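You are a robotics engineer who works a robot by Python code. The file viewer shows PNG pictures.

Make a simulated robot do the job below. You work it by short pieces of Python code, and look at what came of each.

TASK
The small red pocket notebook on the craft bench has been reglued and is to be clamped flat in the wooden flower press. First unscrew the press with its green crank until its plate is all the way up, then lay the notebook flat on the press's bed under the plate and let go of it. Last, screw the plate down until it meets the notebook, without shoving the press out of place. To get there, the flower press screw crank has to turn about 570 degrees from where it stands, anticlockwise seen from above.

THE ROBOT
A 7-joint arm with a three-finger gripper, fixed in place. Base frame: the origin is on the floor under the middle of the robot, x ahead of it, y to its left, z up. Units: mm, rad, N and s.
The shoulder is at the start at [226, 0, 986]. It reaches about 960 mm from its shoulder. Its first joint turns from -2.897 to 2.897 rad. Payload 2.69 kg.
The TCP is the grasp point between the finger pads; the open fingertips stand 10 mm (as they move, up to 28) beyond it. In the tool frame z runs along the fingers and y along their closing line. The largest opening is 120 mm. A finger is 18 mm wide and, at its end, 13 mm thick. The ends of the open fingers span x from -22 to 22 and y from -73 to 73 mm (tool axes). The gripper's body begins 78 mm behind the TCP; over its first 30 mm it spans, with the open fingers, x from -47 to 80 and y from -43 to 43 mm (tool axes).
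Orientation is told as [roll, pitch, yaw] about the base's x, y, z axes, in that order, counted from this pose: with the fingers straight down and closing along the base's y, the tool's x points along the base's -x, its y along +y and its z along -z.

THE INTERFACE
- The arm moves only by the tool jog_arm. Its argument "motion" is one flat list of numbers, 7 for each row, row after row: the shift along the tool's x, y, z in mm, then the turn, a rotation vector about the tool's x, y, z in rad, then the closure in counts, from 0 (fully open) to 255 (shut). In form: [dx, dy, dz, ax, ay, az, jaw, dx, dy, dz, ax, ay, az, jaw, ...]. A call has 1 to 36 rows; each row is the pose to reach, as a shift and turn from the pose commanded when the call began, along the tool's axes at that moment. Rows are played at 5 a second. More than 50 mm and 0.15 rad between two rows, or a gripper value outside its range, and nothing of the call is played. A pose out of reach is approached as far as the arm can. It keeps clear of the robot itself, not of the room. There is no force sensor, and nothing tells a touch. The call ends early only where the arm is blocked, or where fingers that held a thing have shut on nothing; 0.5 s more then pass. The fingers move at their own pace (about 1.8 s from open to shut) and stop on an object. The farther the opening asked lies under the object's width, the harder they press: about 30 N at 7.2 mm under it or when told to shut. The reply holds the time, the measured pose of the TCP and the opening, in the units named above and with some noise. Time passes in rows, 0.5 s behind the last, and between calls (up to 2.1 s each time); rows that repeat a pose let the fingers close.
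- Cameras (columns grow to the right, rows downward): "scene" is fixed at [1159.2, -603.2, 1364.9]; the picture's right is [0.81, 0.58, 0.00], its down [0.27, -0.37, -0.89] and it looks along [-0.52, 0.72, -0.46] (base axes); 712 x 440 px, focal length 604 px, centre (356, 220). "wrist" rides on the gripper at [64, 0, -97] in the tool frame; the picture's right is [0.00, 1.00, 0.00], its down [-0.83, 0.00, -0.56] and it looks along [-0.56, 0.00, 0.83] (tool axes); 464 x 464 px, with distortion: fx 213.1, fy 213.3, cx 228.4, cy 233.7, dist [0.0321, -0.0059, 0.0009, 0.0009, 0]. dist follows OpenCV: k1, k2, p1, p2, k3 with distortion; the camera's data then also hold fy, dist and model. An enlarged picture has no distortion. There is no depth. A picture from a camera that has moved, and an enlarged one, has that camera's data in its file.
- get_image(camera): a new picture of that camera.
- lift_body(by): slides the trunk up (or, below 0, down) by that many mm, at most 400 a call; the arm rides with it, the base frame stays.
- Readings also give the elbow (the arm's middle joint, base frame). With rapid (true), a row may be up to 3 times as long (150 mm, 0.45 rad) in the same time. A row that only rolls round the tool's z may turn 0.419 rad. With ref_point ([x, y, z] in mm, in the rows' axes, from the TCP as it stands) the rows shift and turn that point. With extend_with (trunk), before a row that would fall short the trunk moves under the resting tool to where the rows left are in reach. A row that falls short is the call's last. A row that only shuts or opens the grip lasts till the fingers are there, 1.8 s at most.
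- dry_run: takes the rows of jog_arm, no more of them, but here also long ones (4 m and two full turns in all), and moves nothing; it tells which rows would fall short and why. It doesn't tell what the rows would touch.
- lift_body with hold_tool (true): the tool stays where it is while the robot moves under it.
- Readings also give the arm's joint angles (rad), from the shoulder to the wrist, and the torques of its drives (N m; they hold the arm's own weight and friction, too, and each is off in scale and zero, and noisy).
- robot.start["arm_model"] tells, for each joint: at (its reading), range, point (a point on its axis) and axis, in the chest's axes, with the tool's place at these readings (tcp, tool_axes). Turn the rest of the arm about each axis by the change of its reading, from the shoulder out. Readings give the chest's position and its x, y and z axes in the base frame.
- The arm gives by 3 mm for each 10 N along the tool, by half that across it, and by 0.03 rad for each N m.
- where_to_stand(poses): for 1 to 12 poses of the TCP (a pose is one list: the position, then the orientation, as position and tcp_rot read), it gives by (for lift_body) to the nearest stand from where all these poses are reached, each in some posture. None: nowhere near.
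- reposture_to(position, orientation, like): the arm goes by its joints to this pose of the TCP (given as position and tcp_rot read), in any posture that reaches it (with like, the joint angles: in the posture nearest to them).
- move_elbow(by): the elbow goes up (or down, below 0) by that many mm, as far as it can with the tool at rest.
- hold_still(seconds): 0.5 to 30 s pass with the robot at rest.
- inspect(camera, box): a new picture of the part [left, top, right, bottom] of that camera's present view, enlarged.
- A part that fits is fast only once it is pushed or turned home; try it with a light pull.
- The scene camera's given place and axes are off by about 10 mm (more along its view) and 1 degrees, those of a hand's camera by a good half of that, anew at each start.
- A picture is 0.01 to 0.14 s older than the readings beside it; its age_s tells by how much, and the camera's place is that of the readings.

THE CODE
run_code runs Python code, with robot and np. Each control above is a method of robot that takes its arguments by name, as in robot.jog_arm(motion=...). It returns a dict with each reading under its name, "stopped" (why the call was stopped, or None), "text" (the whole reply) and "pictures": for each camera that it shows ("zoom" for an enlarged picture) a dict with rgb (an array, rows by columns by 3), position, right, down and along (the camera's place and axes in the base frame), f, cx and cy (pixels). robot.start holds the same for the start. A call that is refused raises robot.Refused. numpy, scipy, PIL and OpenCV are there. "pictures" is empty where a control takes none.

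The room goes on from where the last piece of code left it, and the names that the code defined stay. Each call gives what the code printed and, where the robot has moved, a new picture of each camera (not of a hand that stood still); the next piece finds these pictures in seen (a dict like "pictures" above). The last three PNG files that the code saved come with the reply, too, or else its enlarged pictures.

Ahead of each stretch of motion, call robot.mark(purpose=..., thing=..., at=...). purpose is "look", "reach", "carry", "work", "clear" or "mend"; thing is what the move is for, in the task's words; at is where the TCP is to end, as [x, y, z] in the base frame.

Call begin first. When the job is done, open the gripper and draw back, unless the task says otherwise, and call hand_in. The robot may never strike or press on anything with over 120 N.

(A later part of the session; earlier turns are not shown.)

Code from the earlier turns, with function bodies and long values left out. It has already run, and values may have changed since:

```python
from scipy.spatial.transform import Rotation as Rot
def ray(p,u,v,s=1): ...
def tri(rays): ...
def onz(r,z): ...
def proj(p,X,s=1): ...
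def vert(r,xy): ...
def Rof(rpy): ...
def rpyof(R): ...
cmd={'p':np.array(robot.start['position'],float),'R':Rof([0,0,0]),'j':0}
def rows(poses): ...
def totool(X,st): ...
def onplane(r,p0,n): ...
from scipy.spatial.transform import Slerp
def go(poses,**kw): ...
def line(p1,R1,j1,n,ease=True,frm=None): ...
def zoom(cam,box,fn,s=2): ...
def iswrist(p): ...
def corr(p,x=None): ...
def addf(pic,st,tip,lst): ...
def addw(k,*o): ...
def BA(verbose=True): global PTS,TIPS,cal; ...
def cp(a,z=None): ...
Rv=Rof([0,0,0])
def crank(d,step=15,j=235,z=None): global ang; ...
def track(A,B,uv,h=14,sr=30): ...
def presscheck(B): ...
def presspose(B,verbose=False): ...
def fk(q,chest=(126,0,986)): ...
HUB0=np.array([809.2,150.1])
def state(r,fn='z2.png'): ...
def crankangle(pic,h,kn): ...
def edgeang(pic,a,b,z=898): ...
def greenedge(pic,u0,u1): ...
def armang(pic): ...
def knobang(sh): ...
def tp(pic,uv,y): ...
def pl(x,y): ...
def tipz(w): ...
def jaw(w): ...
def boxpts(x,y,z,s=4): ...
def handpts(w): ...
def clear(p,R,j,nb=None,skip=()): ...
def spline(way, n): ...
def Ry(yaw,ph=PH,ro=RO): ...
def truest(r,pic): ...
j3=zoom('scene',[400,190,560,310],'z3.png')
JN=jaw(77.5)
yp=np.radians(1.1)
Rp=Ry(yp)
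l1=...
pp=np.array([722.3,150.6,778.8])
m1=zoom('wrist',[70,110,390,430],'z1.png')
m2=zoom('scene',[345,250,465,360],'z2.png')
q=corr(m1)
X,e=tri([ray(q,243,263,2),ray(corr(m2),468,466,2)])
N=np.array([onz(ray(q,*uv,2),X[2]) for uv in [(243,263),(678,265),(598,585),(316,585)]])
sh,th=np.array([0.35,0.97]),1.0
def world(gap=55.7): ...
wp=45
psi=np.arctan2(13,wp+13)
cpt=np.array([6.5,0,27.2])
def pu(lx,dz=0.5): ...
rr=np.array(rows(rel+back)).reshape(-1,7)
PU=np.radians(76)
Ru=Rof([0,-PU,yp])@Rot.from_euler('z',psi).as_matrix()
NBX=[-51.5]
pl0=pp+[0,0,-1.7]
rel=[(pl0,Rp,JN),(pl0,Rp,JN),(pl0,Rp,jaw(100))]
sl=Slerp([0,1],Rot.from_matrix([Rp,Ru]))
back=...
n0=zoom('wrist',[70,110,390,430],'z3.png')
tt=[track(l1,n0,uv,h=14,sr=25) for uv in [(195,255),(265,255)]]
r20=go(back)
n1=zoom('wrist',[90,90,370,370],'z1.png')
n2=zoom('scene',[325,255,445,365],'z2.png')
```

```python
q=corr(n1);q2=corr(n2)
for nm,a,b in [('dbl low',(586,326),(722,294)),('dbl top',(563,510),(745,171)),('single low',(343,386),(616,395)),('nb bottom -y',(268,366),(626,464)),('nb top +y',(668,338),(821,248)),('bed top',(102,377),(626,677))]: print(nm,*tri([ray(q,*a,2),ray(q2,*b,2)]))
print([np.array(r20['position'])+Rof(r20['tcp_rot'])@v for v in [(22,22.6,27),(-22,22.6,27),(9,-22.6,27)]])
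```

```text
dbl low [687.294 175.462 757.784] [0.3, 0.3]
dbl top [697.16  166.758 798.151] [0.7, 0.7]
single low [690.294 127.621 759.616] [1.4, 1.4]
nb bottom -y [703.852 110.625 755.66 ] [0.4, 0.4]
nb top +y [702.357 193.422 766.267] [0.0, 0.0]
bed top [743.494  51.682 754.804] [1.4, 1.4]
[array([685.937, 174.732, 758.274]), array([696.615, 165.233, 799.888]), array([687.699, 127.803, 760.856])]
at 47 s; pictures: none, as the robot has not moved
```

```python
tgt=pu(-53.5,2)+[0,0.8,0]
robot.mark(purpose='work',thing='red pocket notebook, slid under the plate',at=[float(x) for x in tgt])
r21=go(line(tgt,Ru,jaw(wp),9));print(np.array(r21['position'])-cmd['p'])
o1=zoom('wrist',[90,90,370,370],'z1.png')
o2=zoom('scene',[385,270,515,380],'z2.png')
g1,sh2,th2=state(r21,'z3.png')
```

```text
t: 49.3
position: [732.7, 149.8, 780.3]
tcp_rot: [0.713, -1.239, -0.72]
opening: 45.3
joint angles: [-1.831, 1.018, 1.859, 2.337, -0.072, -0.705, -0.703]
joint torques: [-0.06, 8.69, -6.48, 6.71, 0.73, 0.83, 0.02]
elbow: [184.0, 300.2, 789.6]
joints allow a turn about the tool's z of: [5.411, -3.491]
trunk travel left (down, up): [-563.0, 50.0]
chest position: [125.2, 0.1, 986.5]
chest axes: [[1.0, 0.0, -0.0001], [0.0, 1.0, 0.0], [0.0001, 0.0, 1.0]]
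[0.566 0.426 0.465]
press shift [0.358 1.049] yaw 0.8 3 | fk [731.433 150.292 779.998] err [-0.701  0.918  0.164] | tcp about hub: r 77.5 ang 180.8
at 49 s; pictures: scene, wrist, z1.png, z2.png, z3.png
```

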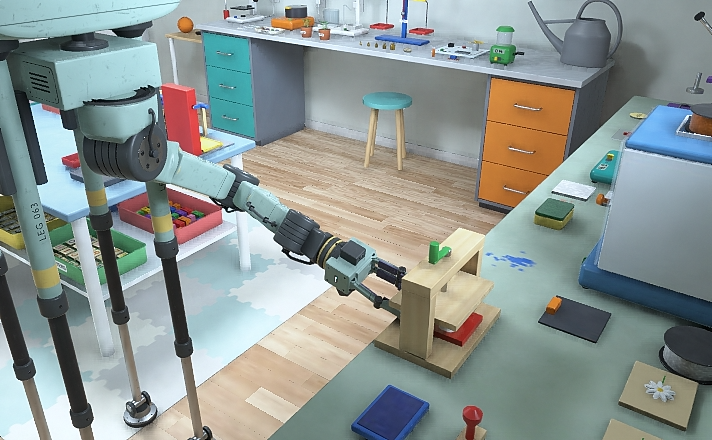

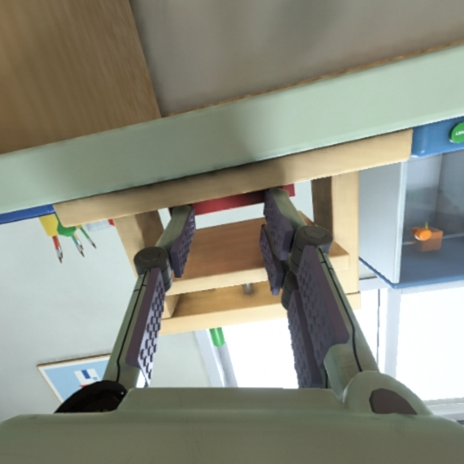

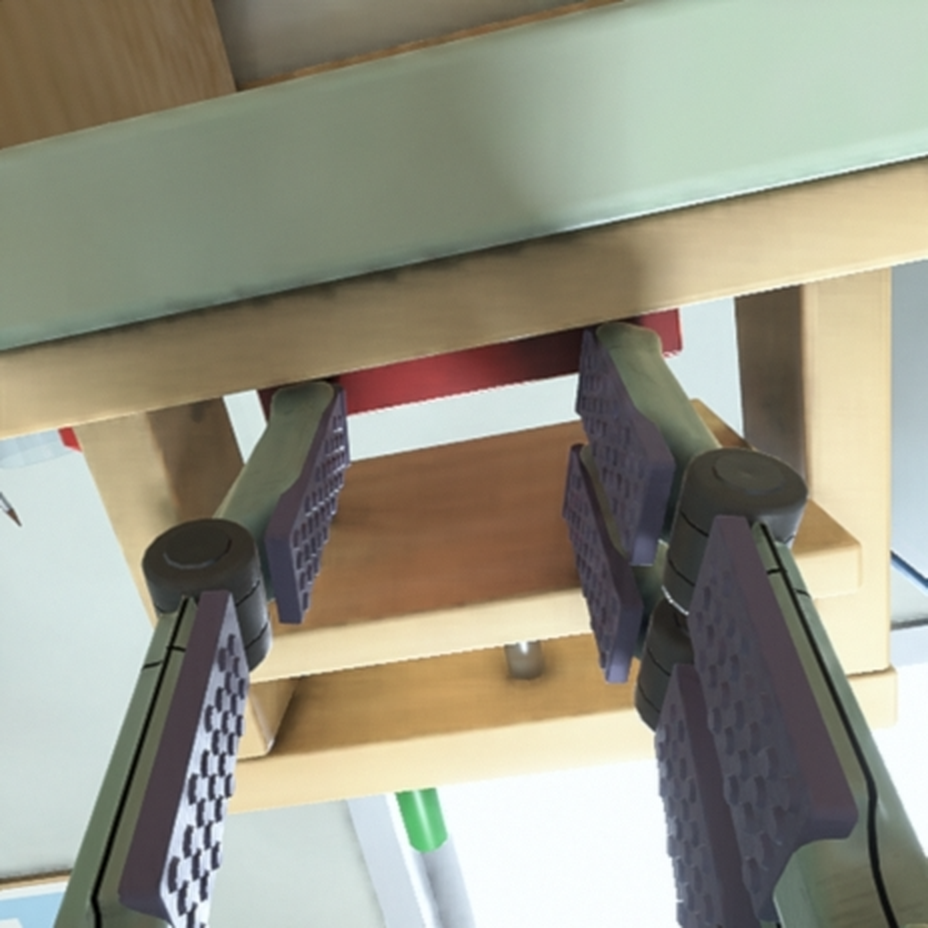

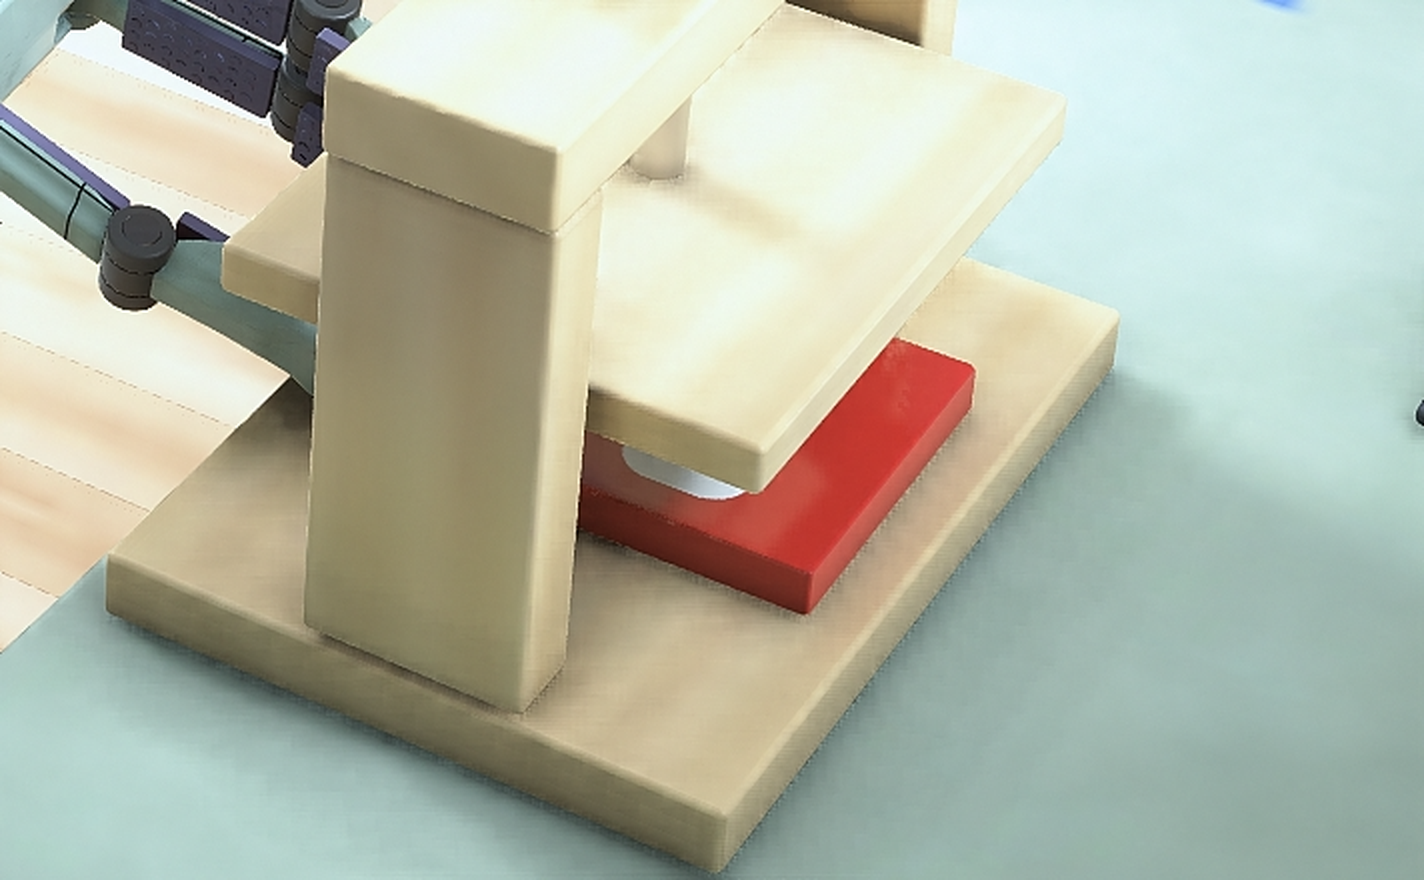

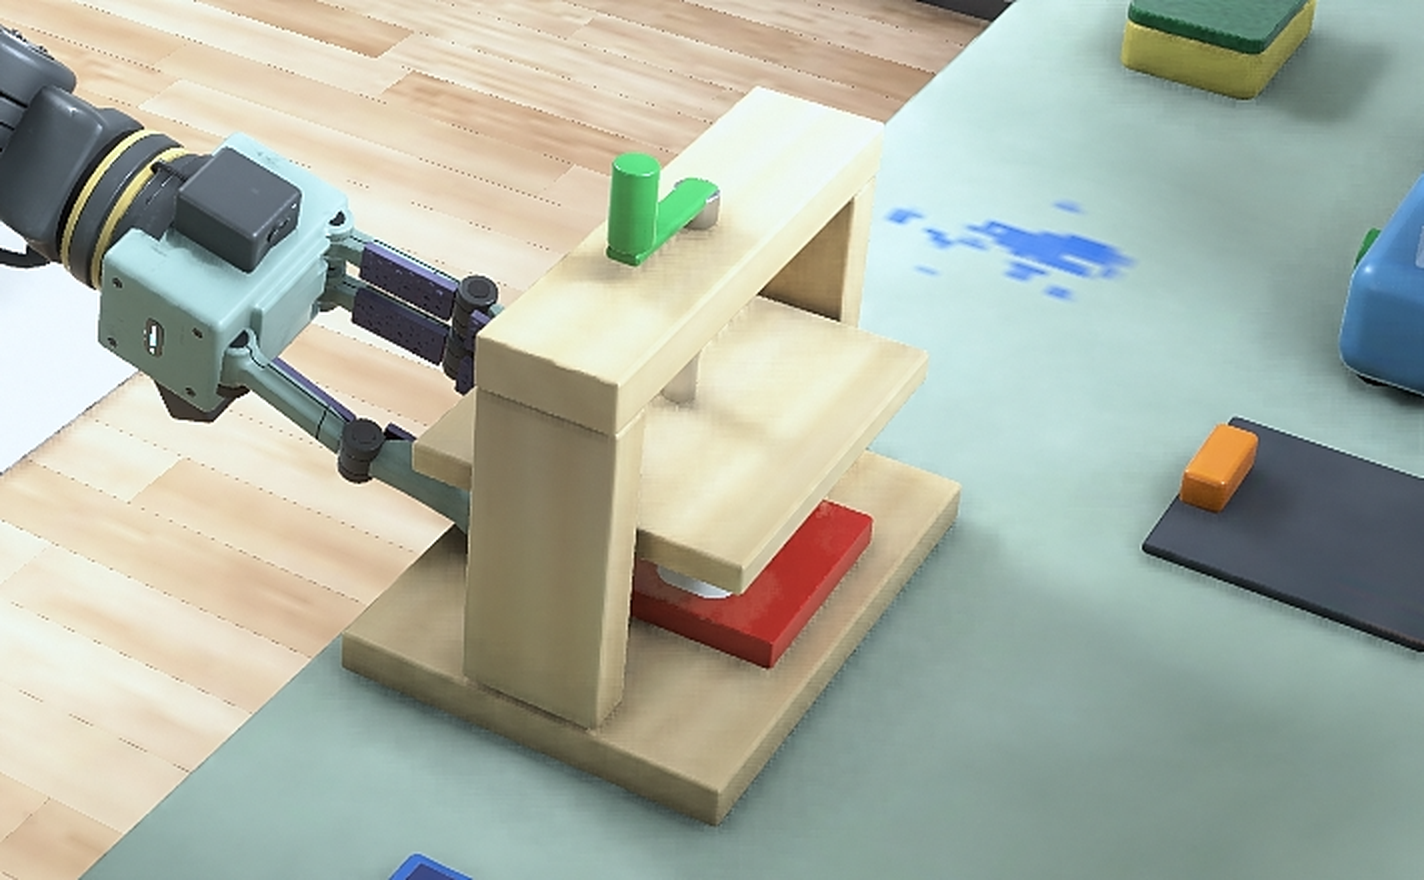

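```python
q=corr(o2)
BB=[onz(ray(q,*uv,2),754.9) for uv in [(106,555),(724,815),(1121,313)]];cb=(BB[0]+BB[2])/2;ex=(BB[1]-BB[0]);ex/=np.linalg.norm(ex);ey=np.cross([0,0,1],ex);print(BB,cb)
for uv,uvt in [((806,616),(810,572)),((971,405),(976,367))]:
    X=onz(ray(q,*uv,2),754.9);print('nb corner local',(X-cb)@ex,(X-cb)@ey,'top',vert(ray(q,*uvt,2),X)[2])
pc_=PTS['plB'][:2]+[1.45,1.85]
print(vert(ray(q,758,494,2),pc_),vert(ray(q,763,450,2),pc_),pc_)
print('knob',onz(ray(corr(j3),377,394,2),931.45))
NBX=[]
kp=np.array([810.6,105.6,936.5])
sl=Slerp([0,1],Rot.from_matrix([Ru,Rv]))
pa=cmd['p'].copy()
out=[(pa+[-8,0,0.5],Ru,jaw(45)),(pa+[-24,0,2],Ru,jaw(45)),(pa+[-38,-1,8],Ru,jaw(45))]
up=spline([None,out[-1],([688,144,820],sl(0.12).as_matrix(),jaw(45)),([700,132,890],sl(0.42).as_matrix(),jaw(45)),([735,118,955],sl(0.75).as_matrix(),jaw(45)),([780,108,982],sl(0.95).as_matrix(),jaw(45)),(kp+[0,0,38],Rv,jaw(45))],14)
for p,R,j in out+up: print(p,clear(p,R,j)[0])
d=robot.dry_run(motion=rows(out+up+[(kp,Rv,180)]))['text'];print(d)
```

```text
[array([743.219,  50.295, 754.9  ]), array([881.638,  53.696, 754.9  ]), array([878.88 , 251.659, 754.9  ])] [811.05  150.977 754.9  ]
nb corner local 56.36084719055533 -35.96932751526619 top 765.9678515003261
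nb corner local 56.12065915558873 48.72539062286016 top 764.873469590527
[870.876  78.841 810.201] [870.904  78.853 820.548] [870.622  78.735]
knob [810.051 105.28  931.45 ]
[724.134 149.374 780.335] (2.7, 'double', 'bed')
[708.134 149.374 781.835] (10.9, 'single', 'bed')
[694.134 148.374 787.835] (23.2, 'double', 'plate')
[690.778 146.735 800.483] (25.5, 'double', 'plate')
[688.175 144.639 815.67 ] (29.2, 'double', 'plate')
[688.498 142.061 832.58 ] (34.0, 'double', 'plate')
[690.845 139.043 851.036] (38.8, 'single', 'plate')
[694.906 135.66  870.382] (46.2, 'single', 'plate')
[699.97  132.022 889.887] (48.9, 'double', 'beam')
[706.548 128.279 909.39 ] (45.7, 'double', 'beam')
[715.622 124.495 928.235] (45.8, 'double', 'beam')
[726.597 120.677 945.036] (48.8, 'double', 'beam')
[738.835 116.821 959.081] (44.7, 'double', 'knob')
[753.672 112.767 972.6  ] (37.1, 'double', 'knob')
[770.68  109.346 980.859] (32.1, 'double', 'knob')
[789.398 107.058 980.793] (25.8, 'single', 'knob')
[810.6 105.6 974.5] (21.1, 'single', 'knob')
every row is in reach
at 49 s; pictures: scene, wrist
```

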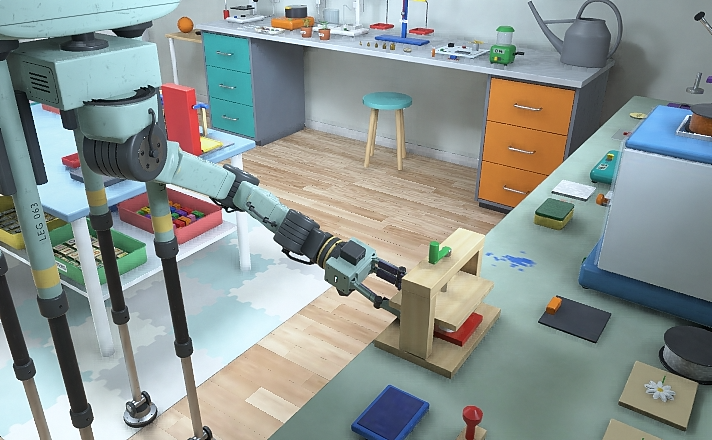

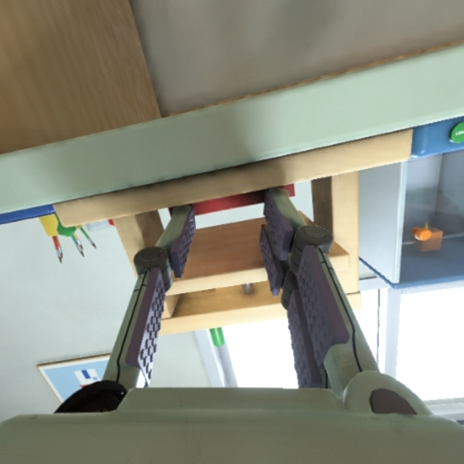

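```python
robot.mark(purpose='clear',thing='red pocket notebook',at=[float(x) for x in out[-1][0]])
go(out)
robot.mark(purpose='reach',thing='green crank of the flower press',at=[float(x) for x in kp])
r22=go(up);print(np.array(r22['position'])-cmd['p'])
p1=zoom('wrist',[170,130,330,290],'z1.png');print(truest(r22,p1)['position'])
p2=zoom('scene',[385,185,505,280],'z2.png')
g1,sh,th=state(r22,'z3.png')
```

```text
t: 50.3
position: [692.1, 149.1, 788.3]
tcp_rot: [0.717, -1.239, -0.722]
opening: 45.3
joint angles: [-1.958, 1.051, 1.922, 2.447, -0.075, -0.7, -0.696]
joint torques: [0.13, 8.29, -6.05, 7.01, 0.77, 0.83, -0.01]
elbow: [138.3, 292.9, 796.3]
joints allow a turn about the tool's z of: [2.967, -0.524]
trunk travel left (down, up): [-563.0, 50.0]
chest position: [125.3, 0.1, 986.5]
chest axes: [[1.0, 0.0, -0.0001], [0.0, 1.0, 0.0], [0.0001, 0.0, 1.0]]
t: 53.5
position: [809.5, 104.6, 974.7]
tcp_rot: [0.0, 0.004, -0.001]
opening: 45.3
joint angles: [-0.815, 1.883, 1.388, 1.203, -1.808, -1.85, -0.449]
joint torques: [-0.51, 16.64, -6.61, -0.67, 0.31, -0.07, 0.0]
elbow: [484.4, 225.6, 1104.2]
joints allow a turn about the tool's z of: [3.491, -2.618]
trunk travel left (down, up): [-563.0, 50.0]
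chest position: [125.0, 0.2, 986.4]
chest axes: [[1.0, 0.0, 0.0003], [0.0, 1.0, -0.0001], [-0.0003, 0.0001, 1.0]]
[-1.1 -1.   0.2]
[808.41  105.337 973.647]
press shift [0.333 1.032] yaw 0.79 3 | fk [807.683 105.641 973.49 ] err [-2.917  0.041 -1.01 ] | tcp about hub: r 46.0 ang 268.8
at 53 s; pictures: scene, wrist, z1.png, z2.png, z3.png
```

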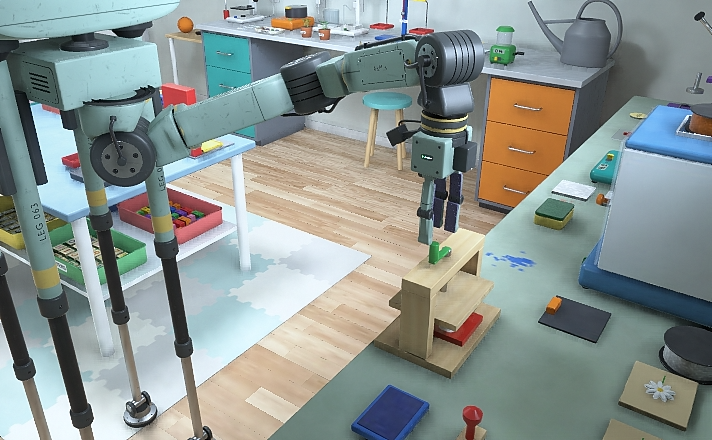

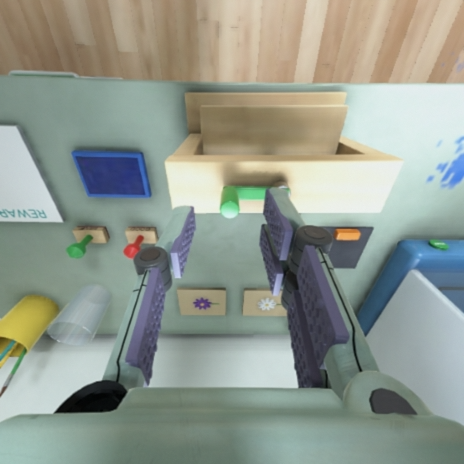

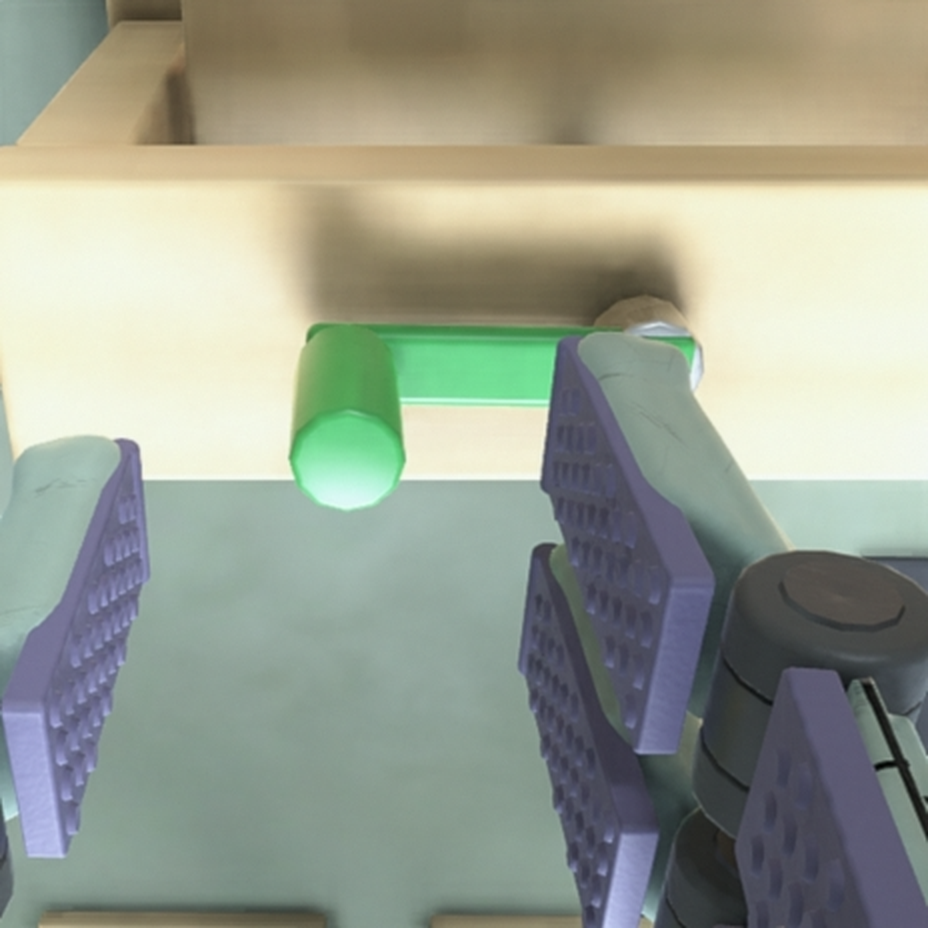

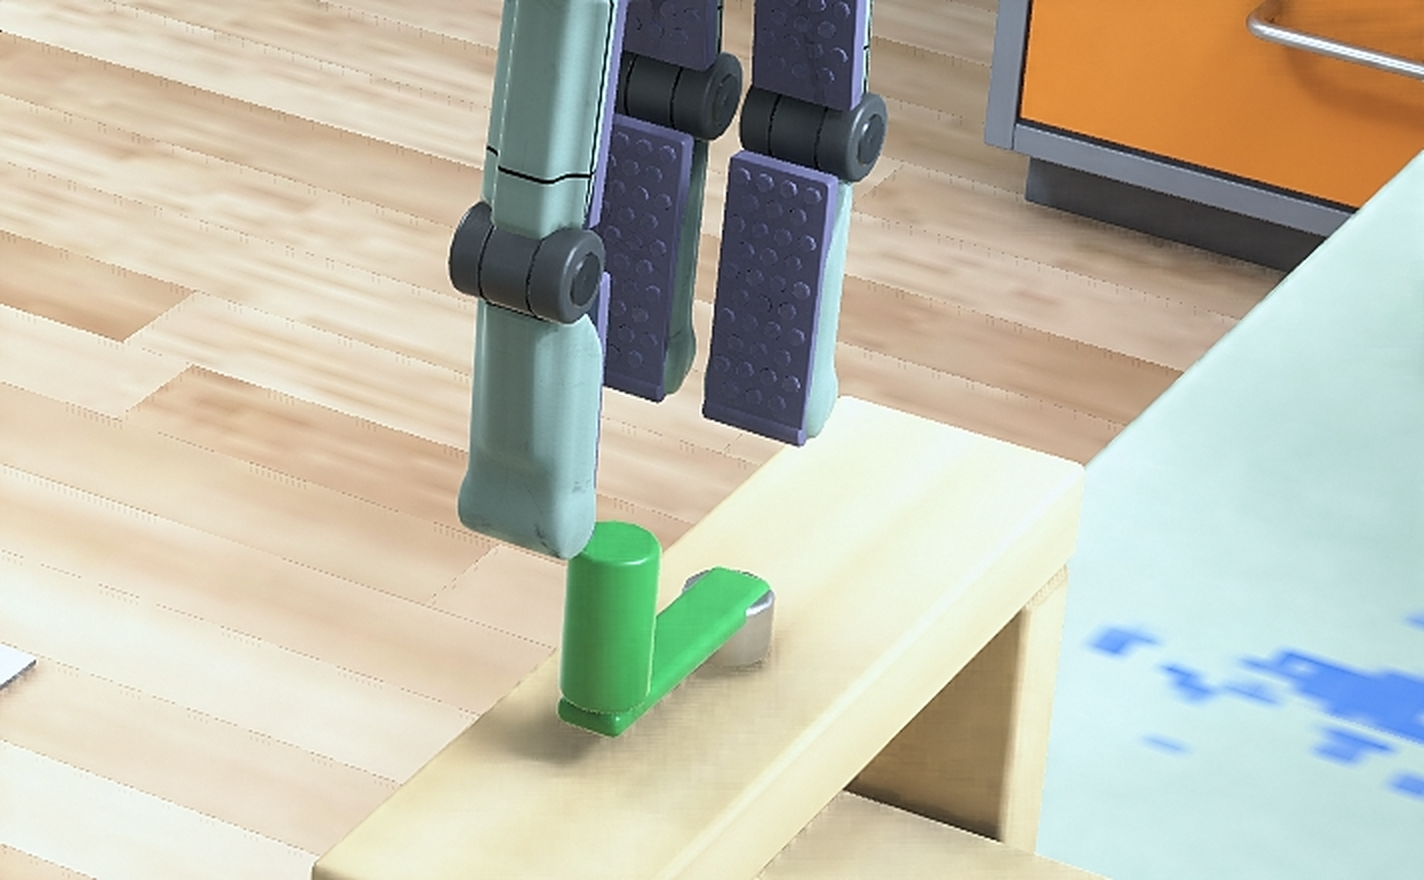

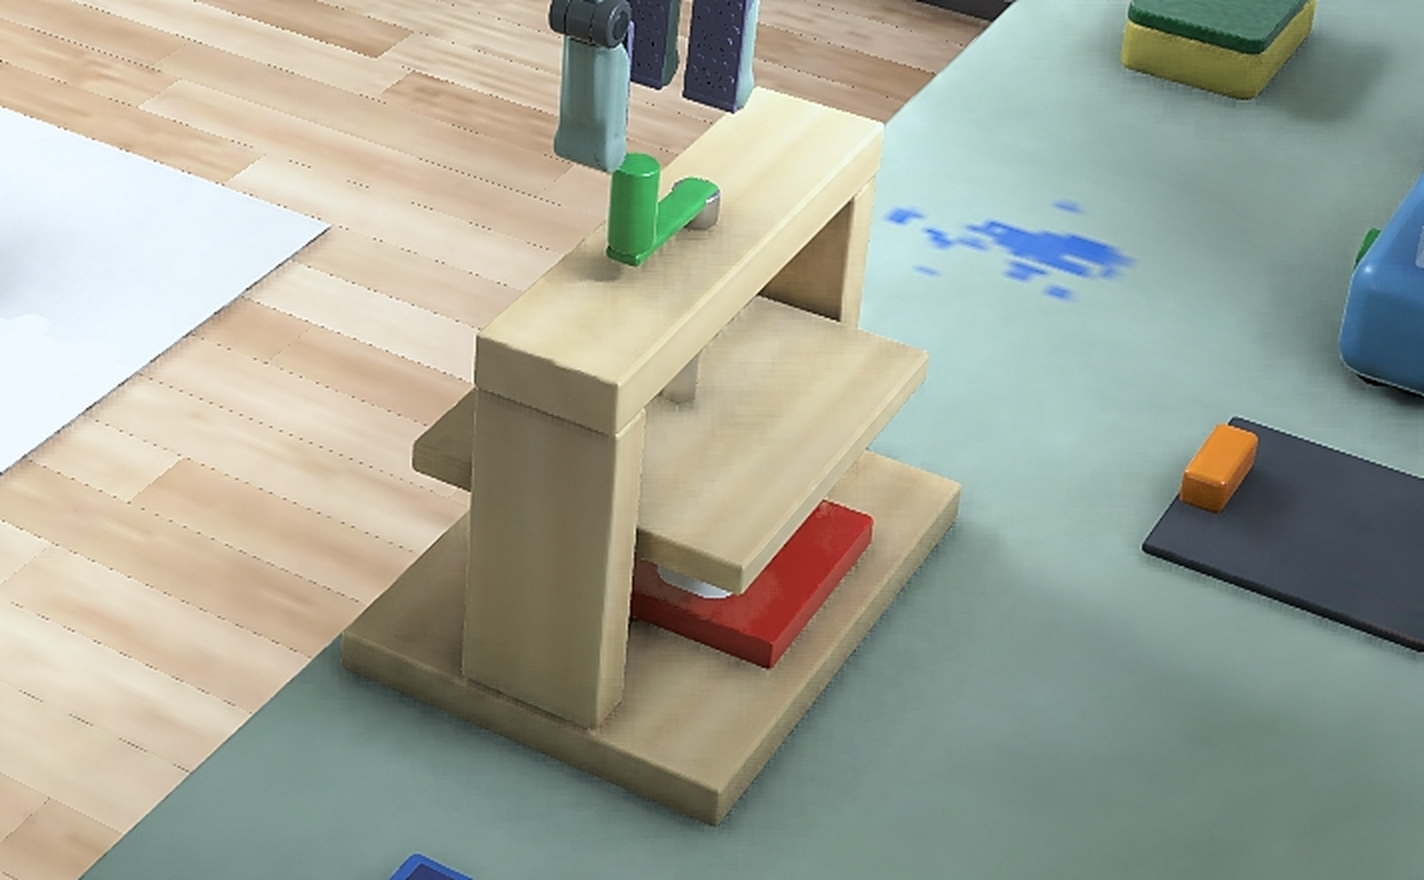

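```python
cc=np.array([809.5,150.7]);RAD=46.0;ang=271.0;ang0=271.0;ZC=935.0
kp=np.array([811.0,105.2,937.5])
r23=go(line(kp,Rv,180,3)+[(kp,Rv,180),(kp,Rv,235)])
g1,sh,th=state(r23);sh0=sh.copy()
q0=zoom('wrist',[150,130,310,290],'z3.png')
if 12<r23['opening']<15.5:
    robot.mark(purpose='work',thing='green crank of the flower press',at=[float(x) for x in cp(271-965)])
    r24=crank(-96,step=8)
    g1,sh,th=state(r24);print(knobang(sh))
    q1=zoom('wrist',[150,130,310,290],'z1.png')
```

```text
t: 55.8
position: [808.5, 105.6, 937.3]
tcp_rot: [0.0, 0.004, 0.001]
opening: 14.2
joint angles: [-0.841, 1.843, 1.426, 1.269, -1.794, -1.789, -0.473]
joint torques: [-0.49, 16.27, -6.55, -0.68, 0.24, -0.06, 0.05]
elbow: [482.7, 234.8, 1086.5]
joints allow a turn about the tool's z of: [3.491, -2.618]
trunk travel left (down, up): [-563.0, 50.0]
chest position: [125.2, 0.1, 986.3]
chest axes: [[1.0, 0.0, 0.0], [0.0, 1.0, 0.0], [0.0, 0.0, 1.0]]
press shift [0.367 1.018] yaw 0.79 3 | fk [807.966 105.999 936.753] err [-3.034  0.799 -0.747] | tcp about hub: r 45.3 ang 268.3
t: 58.7
position: [764.3, 152.2, 935.7]
tcp_rot: [-0.004, 0.001, -0.007]
opening: 13.8
joint angles: [-1.025, 1.829, 1.377, 1.433, -1.81, -1.789, -0.452]
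joint torques: [-4.22, 15.89, -6.31, -1.62, 0.69, -1.28, -0.18]
elbow: [433.0, 276.2, 1082.8]
joints allow a turn about the tool's z of: [3.491, -2.618]
trunk travel left (down, up): [-563.0, 50.0]
chest position: [125.8, -0.3, 984.6]
chest axes: [[1.0, 0.0, -0.0003], [0.0, 1.0, 0.0003], [0.0003, -0.0003, 1.0]]
cmd ang 175.0 175.0 turned -96.0 meas ang 178.09928893408997 rad 45.22488253163301 err [ 0.625 -2.509  0.7  ]
press shift [-0.488  1.567] yaw 0.81 3 | fk [763.711 152.392 934.768] err [ 0.036 -2.317 -0.232] | tcp about hub: r 44.7 ang 179.2
(np.float64(177.93024965077745), np.float64(43.4844416515414))
at 59 s; pictures: scene, wrist, z3.png, z2.png, z1.png
```

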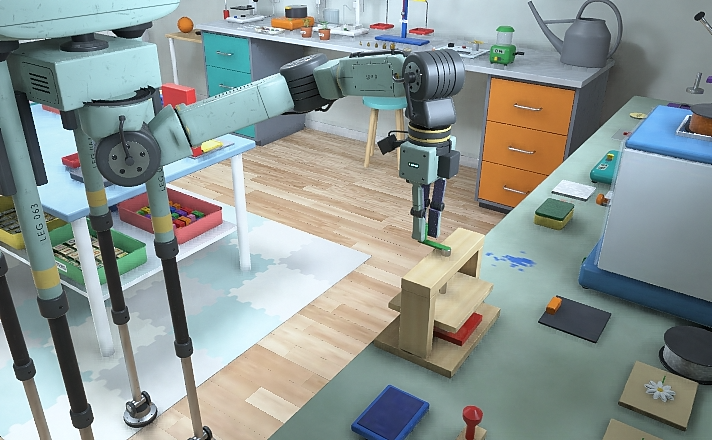

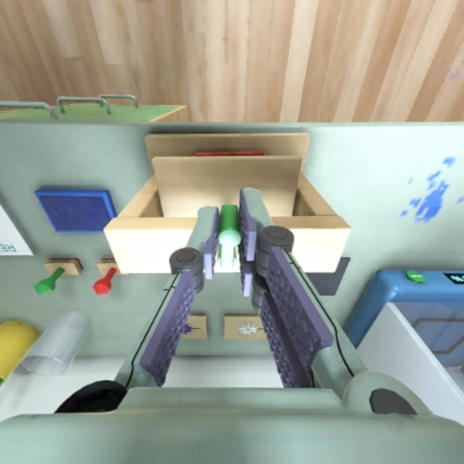

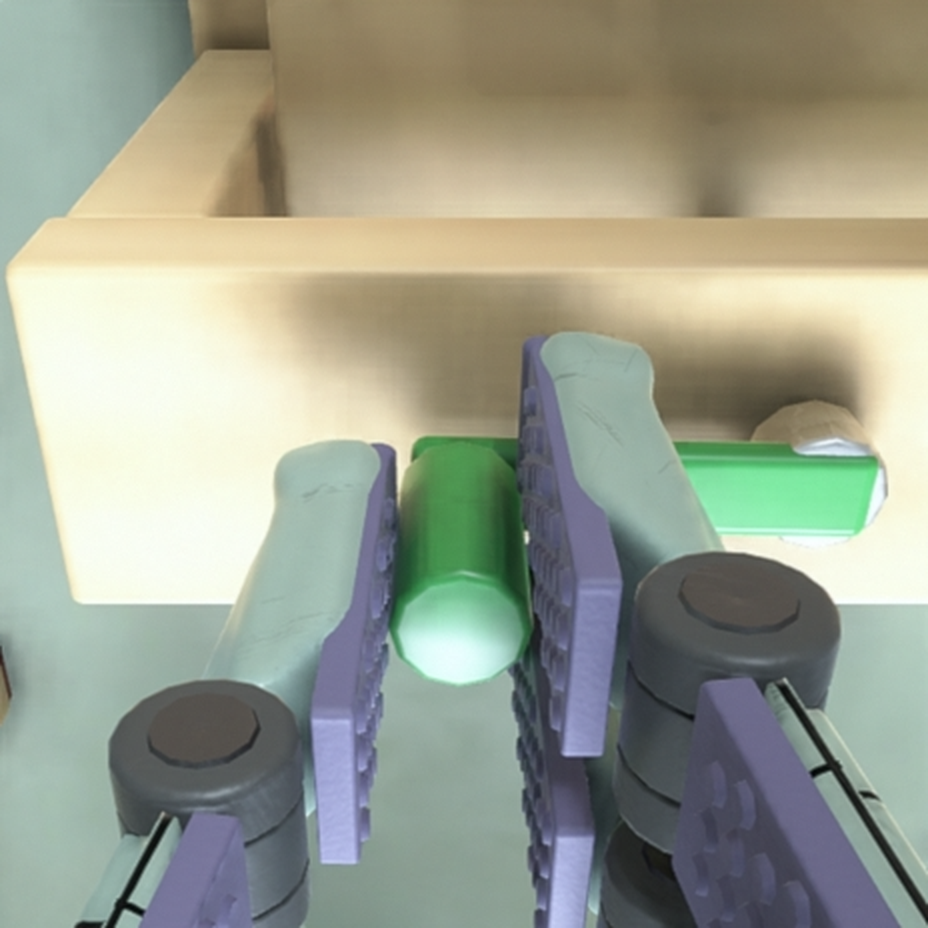

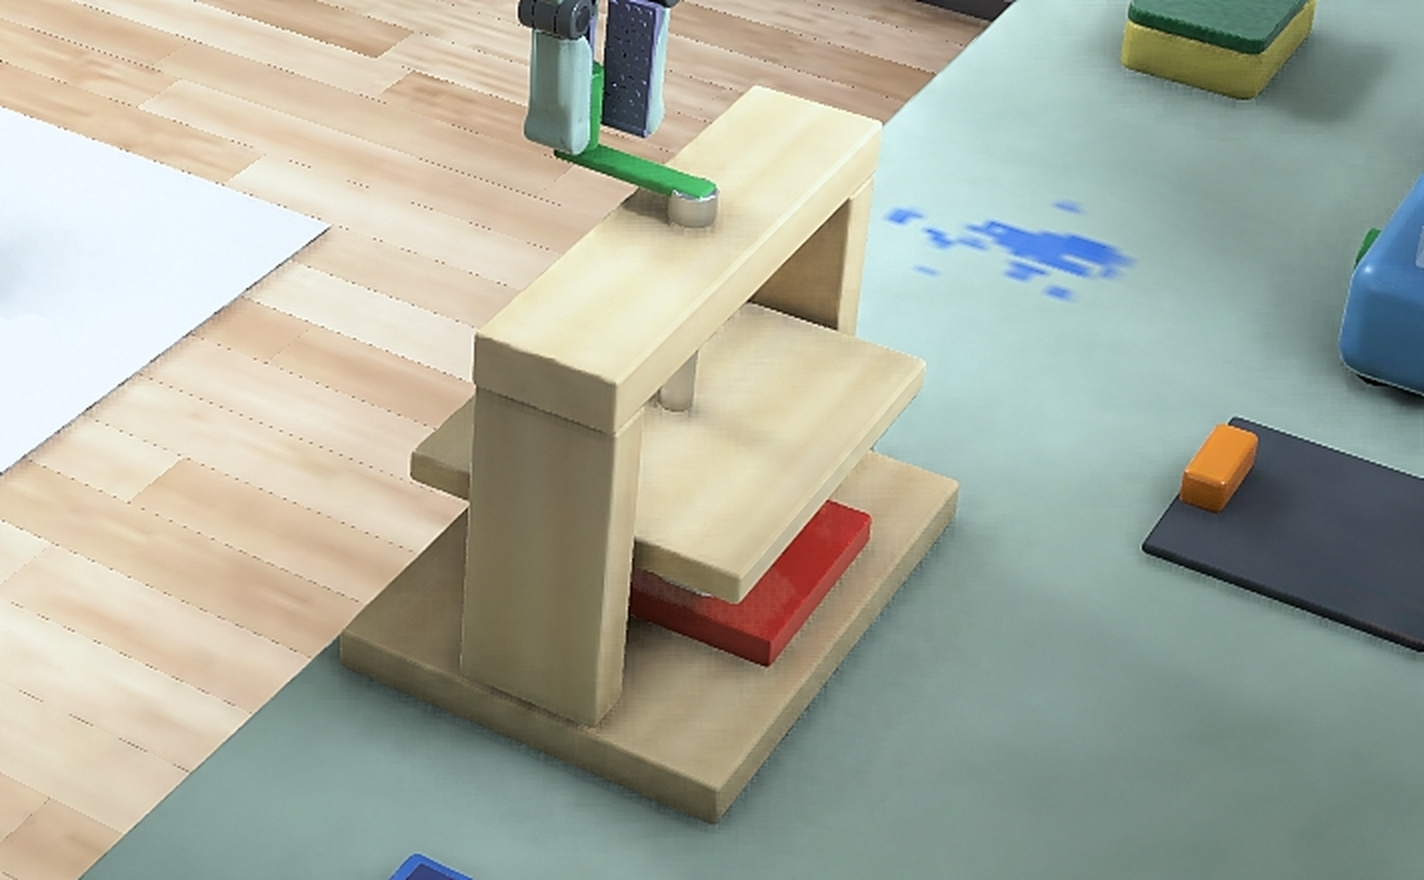

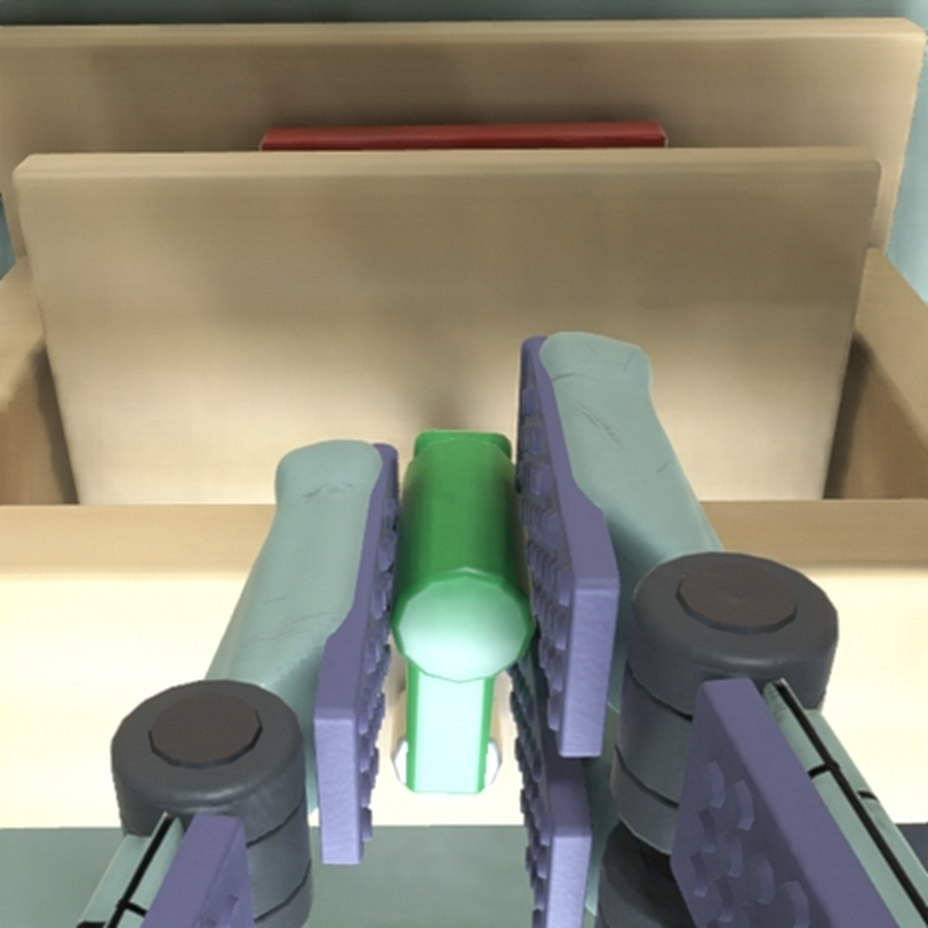

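```python
gtop=robot.inspect(camera='scene',box=[360,210,540,390])['pictures']['zoom'];shtop=sh.copy()
def plateh(B,sh):
    t,sc=track(gtop,B,(369,287),h=9,sr=70);c=(370.5,287.5)
    a=vert(ray(corr(gtop),*c),pc_+shtop-[0.35,1]);b=vert(ray(corr(B),*(np.array(c)+t)),pc_+sh-[0.35,1]);return round(a[2],2),round(b[2],2),sc
cc=np.array([809.9,150.9])
for i in range(3):
    r25=crank(-128,step=8)
    g1,sh,th=state(r25);print('plate top',plateh(g1,sh));print()
    if np.linalg.norm(sh-sh0)>2.5 or r25['stopped'] or not 12<r25['opening']<15.5: break
    cc=HUB0+sh+[0.7,-0.3]
q1=zoom('wrist',[150,130,310,290],'z1.png')
```

```text
t: 62.3
position: [840.3, 184.7, 935.9]
tcp_rot: [0.001, 0.01, -0.004]
opening: 13.8
joint angles: [-0.796, 1.82, 1.443, 0.974, -1.714, -1.824, -0.208]
joint torques: [-1.92, 18.49, -6.15, -1.1, 0.9, 0.93, -0.1]
elbow: [493.5, 222.5, 1078.7]
joints allow a turn about the tool's z of: [3.142, -2.793]
trunk travel left (down, up): [-563.0, 50.0]
chest position: [126.4, -0.1, 986.9]
chest axes: [[1.0, 0.0, 0.0003], [0.0, 1.0, 0.0002], [-0.0003, -0.0002, 1.0]]
cmd ang 47.0 47.0 turned -224.0 meas ang 48.031523860452396 rad 45.4598724151311 err [-0.972  0.158  0.9  ]
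press shift [-0.564  1.651] yaw 0.85 2 | fk [839.901 184.755 936.094] err [-1.371  0.213  1.094] | tcp about hub: r 45.6 ang 46.3
plate top (np.float64(817.15), np.float64(811.06), 0.99)

t: 65.8
position: [819.1, 106.9, 936.0]
tcp_rot: [0.001, -0.002, -0.005]
opening: 13.8
joint angles: [-0.82, 1.834, 1.424, 1.234, -1.773, -1.791, -0.45]
joint torques: [-0.38, 16.91, -6.76, -0.4, -0.22, -0.83, -0.12]
elbow: [488.4, 229.5, 1085.0]
joints allow a turn about the tool's z of: [3.316, -2.618]
trunk travel left (down, up): [-563.0, 50.0]
chest position: [125.9, -0.5, 986.4]
chest axes: [[1.0, 0.0, -0.0004], [0.0, 1.0, 0.0], [0.0004, 0.0, 1.0]]
cmd ang -81.0 279.0 turned -352.0 meas ang 282.36219212928836 rad 45.60827565272359 err [2.568 0.883 1.   ]
press shift [-0.811  1.607] yaw 0.89 3 | fk [817.149 106.353 935.623] err [0.617 0.336 0.623] | tcp about hub: r 46.1 ang 282.2
plate top (np.float64(817.15), np.float64(805.14), 0.99)

t: 69.3
position: [768.7, 171.7, 935.1]
tcp_rot: [-0.004, 0.003, -0.008]
opening: 13.8
joint angles: [-1.028, 1.826, 1.384, 1.384, -1.799, -1.796, -0.398]
joint torques: [-3.95, 15.86, -6.54, -2.25, 0.97, -0.66, -0.18]
elbow: [431.3, 281.2, 1083.8]
joints allow a turn about the tool's z of: [3.316, -2.618]
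trunk travel left (down, up): [-563.0, 50.0]
chest position: [125.7, -0.7, 986.2]
chest axes: [[1.0, 0.0, -0.0001], [0.0, 1.0, 0.0003], [0.0001, -0.0003, 1.0]]
cmd ang -209.0 151.0 turned -480.0 meas ang 153.32293519397874 rad 45.200066507470666 err [-0.156 -2.008  0.1  ]
press shift [-0.629  1.659] yaw 0.85 3 | fk [768.283 170.92  936.066] err [-0.573 -2.788  1.066] | tcp about hub: r 44.6 ang 154.0
plate top (np.float64(817.15), np.float64(799.33), 0.97)
at 69 s; pictures: scene, wrist, z2.png, z1.png
```

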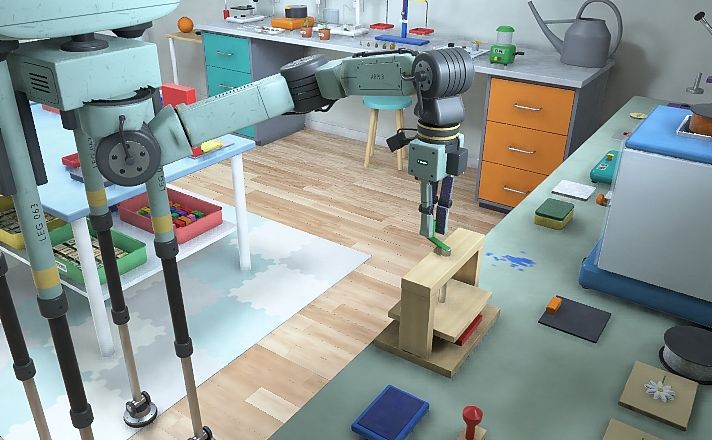

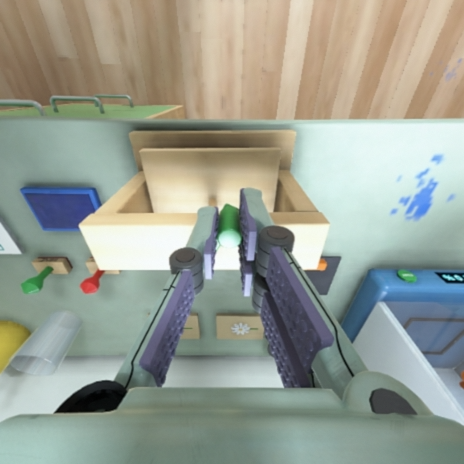

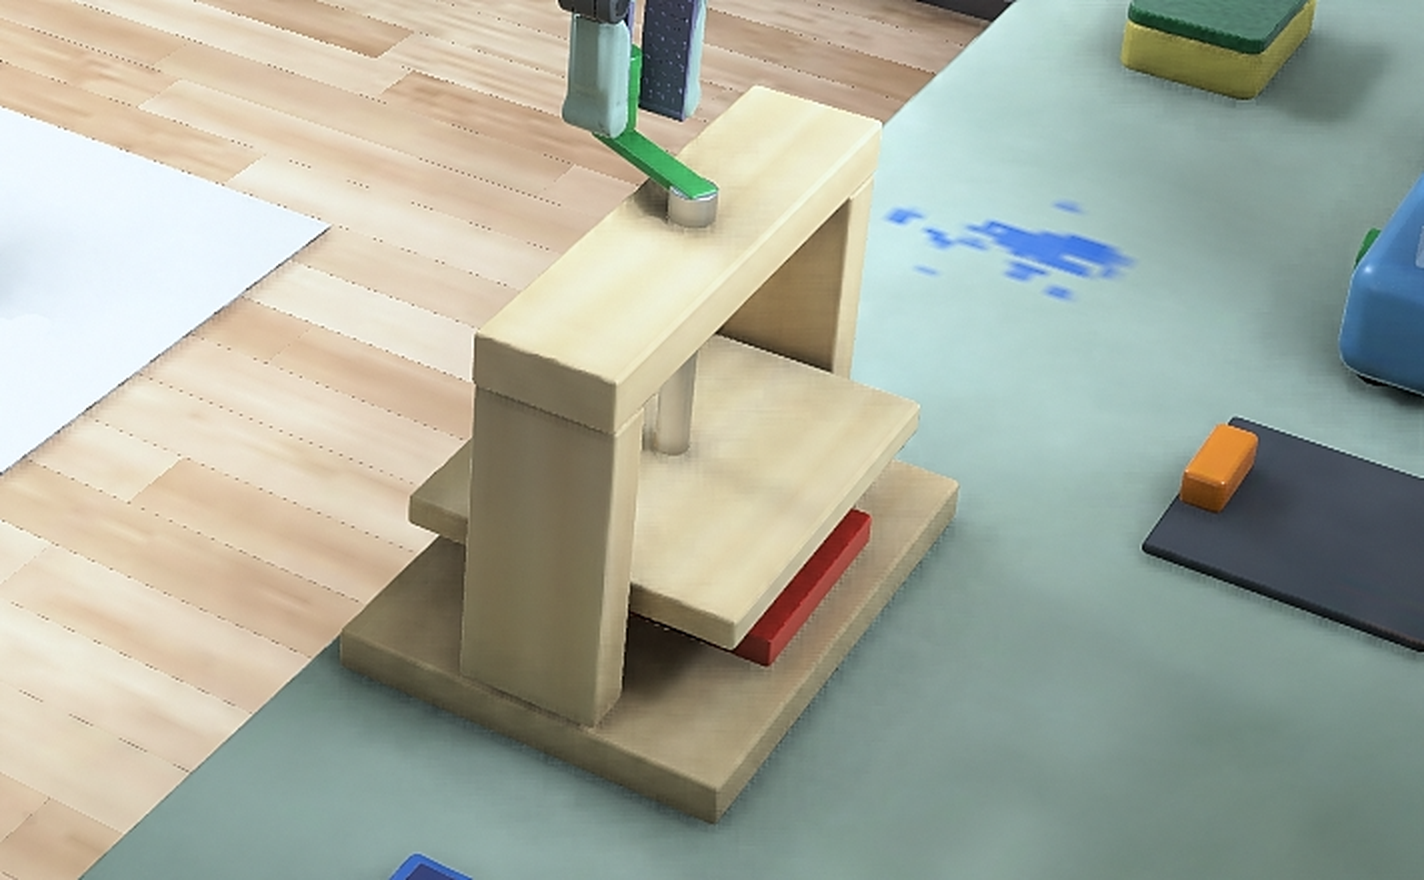

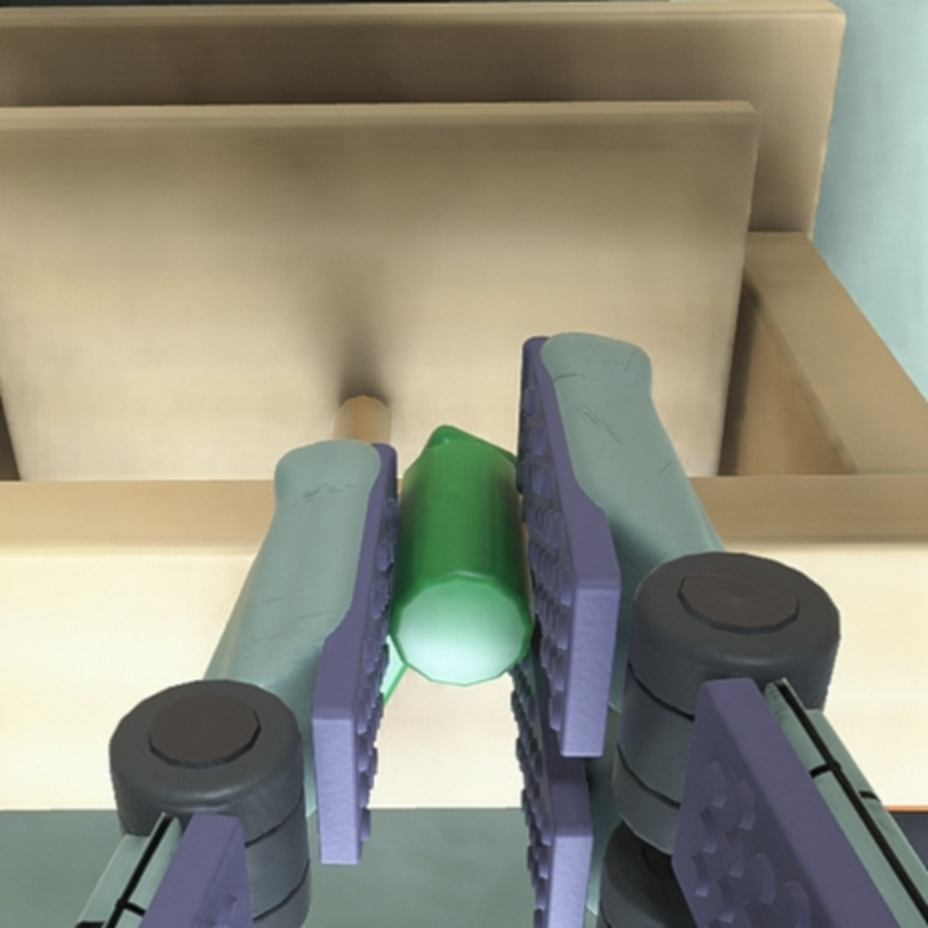

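```python
for i in range(2):
    r26=crank(-215,step=8)
    g1,sh,th=state(r26);print('plate top',plateh(g1,sh));print()
    if np.linalg.norm(sh-sh0)>2.5 or r26['stopped'] or not 12<r26['opening']<15.5: break
    cc=HUB0+sh+[0.7,-0.3]
t1_=zoom('scene',[415,300,510,373],'z1.png')
```

```text
t: 75.1
position: [831.0, 110.6, 934.6]
tcp_rot: [0.005, -0.003, -0.005]
opening: 13.8
joint angles: [-0.784, 1.829, 1.429, 1.162, -1.751, -1.799, -0.412]
joint torques: [1.29, 15.83, -6.3, 0.47, -0.59, -0.53, -0.15]
elbow: [494.1, 218.7, 1083.4]
joints allow a turn about the tool's z of: [3.316, -2.618]
trunk travel left (down, up): [-563.0, 50.0]
chest position: [125.6, -0.4, 986.8]
chest axes: [[1.0, 0.0, 0.0], [0.0, 1.0, -0.0002], [0.0, 0.0002, 1.0]]
cmd ang -424.0 296.0 turned -695.0 meas ang 298.0041758981954 rad 46.277153665275044 err [ 1.564  0.486 -0.4  ]
press shift [-0.686  1.633] yaw 0.91 3 | fk [829.564 110.909 936.192] err [0.128 0.795 1.192] | tcp about hub: r 46.4 ang 298.0
plate top (np.float64(817.15), np.float64(789.51), 0.97)

t: 80.8
position: [814.8, 195.4, 935.1]
tcp_rot: [-0.003, 0.01, -0.006]
opening: 13.8
joint angles: [-0.894, 1.819, 1.421, 1.107, -1.735, -1.819, -0.246]
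joint torques: [-2.41, 17.76, -6.37, -1.35, 0.89, 0.38, -0.11]
elbow: [468.5, 249.4, 1079.7]
joints allow a turn about the tool's z of: [3.142, -2.793]
trunk travel left (down, up): [-563.0, 50.0]
chest position: [125.5, -0.7, 986.3]
chest axes: [[1.0, 0.0, 0.0001], [0.0, 1.0, 0.0003], [-0.0001, -0.0003, 1.0]]
cmd ang -639.0 81.0 turned -910.0 meas ang 82.75882100972981 rad 44.32079576846075 err [-1.61  -1.466  0.1  ]
press shift [-0.615  1.605] yaw 0.76 3 | fk [814.537 195.222 936.073] err [-1.873 -1.645  1.073] | tcp about hub: r 44.0 ang 82.1
plate top (np.float64(817.15), np.float64(779.35), 0.96)
at 81 s; pictures: scene, wrist, z2.png, z1.png
```

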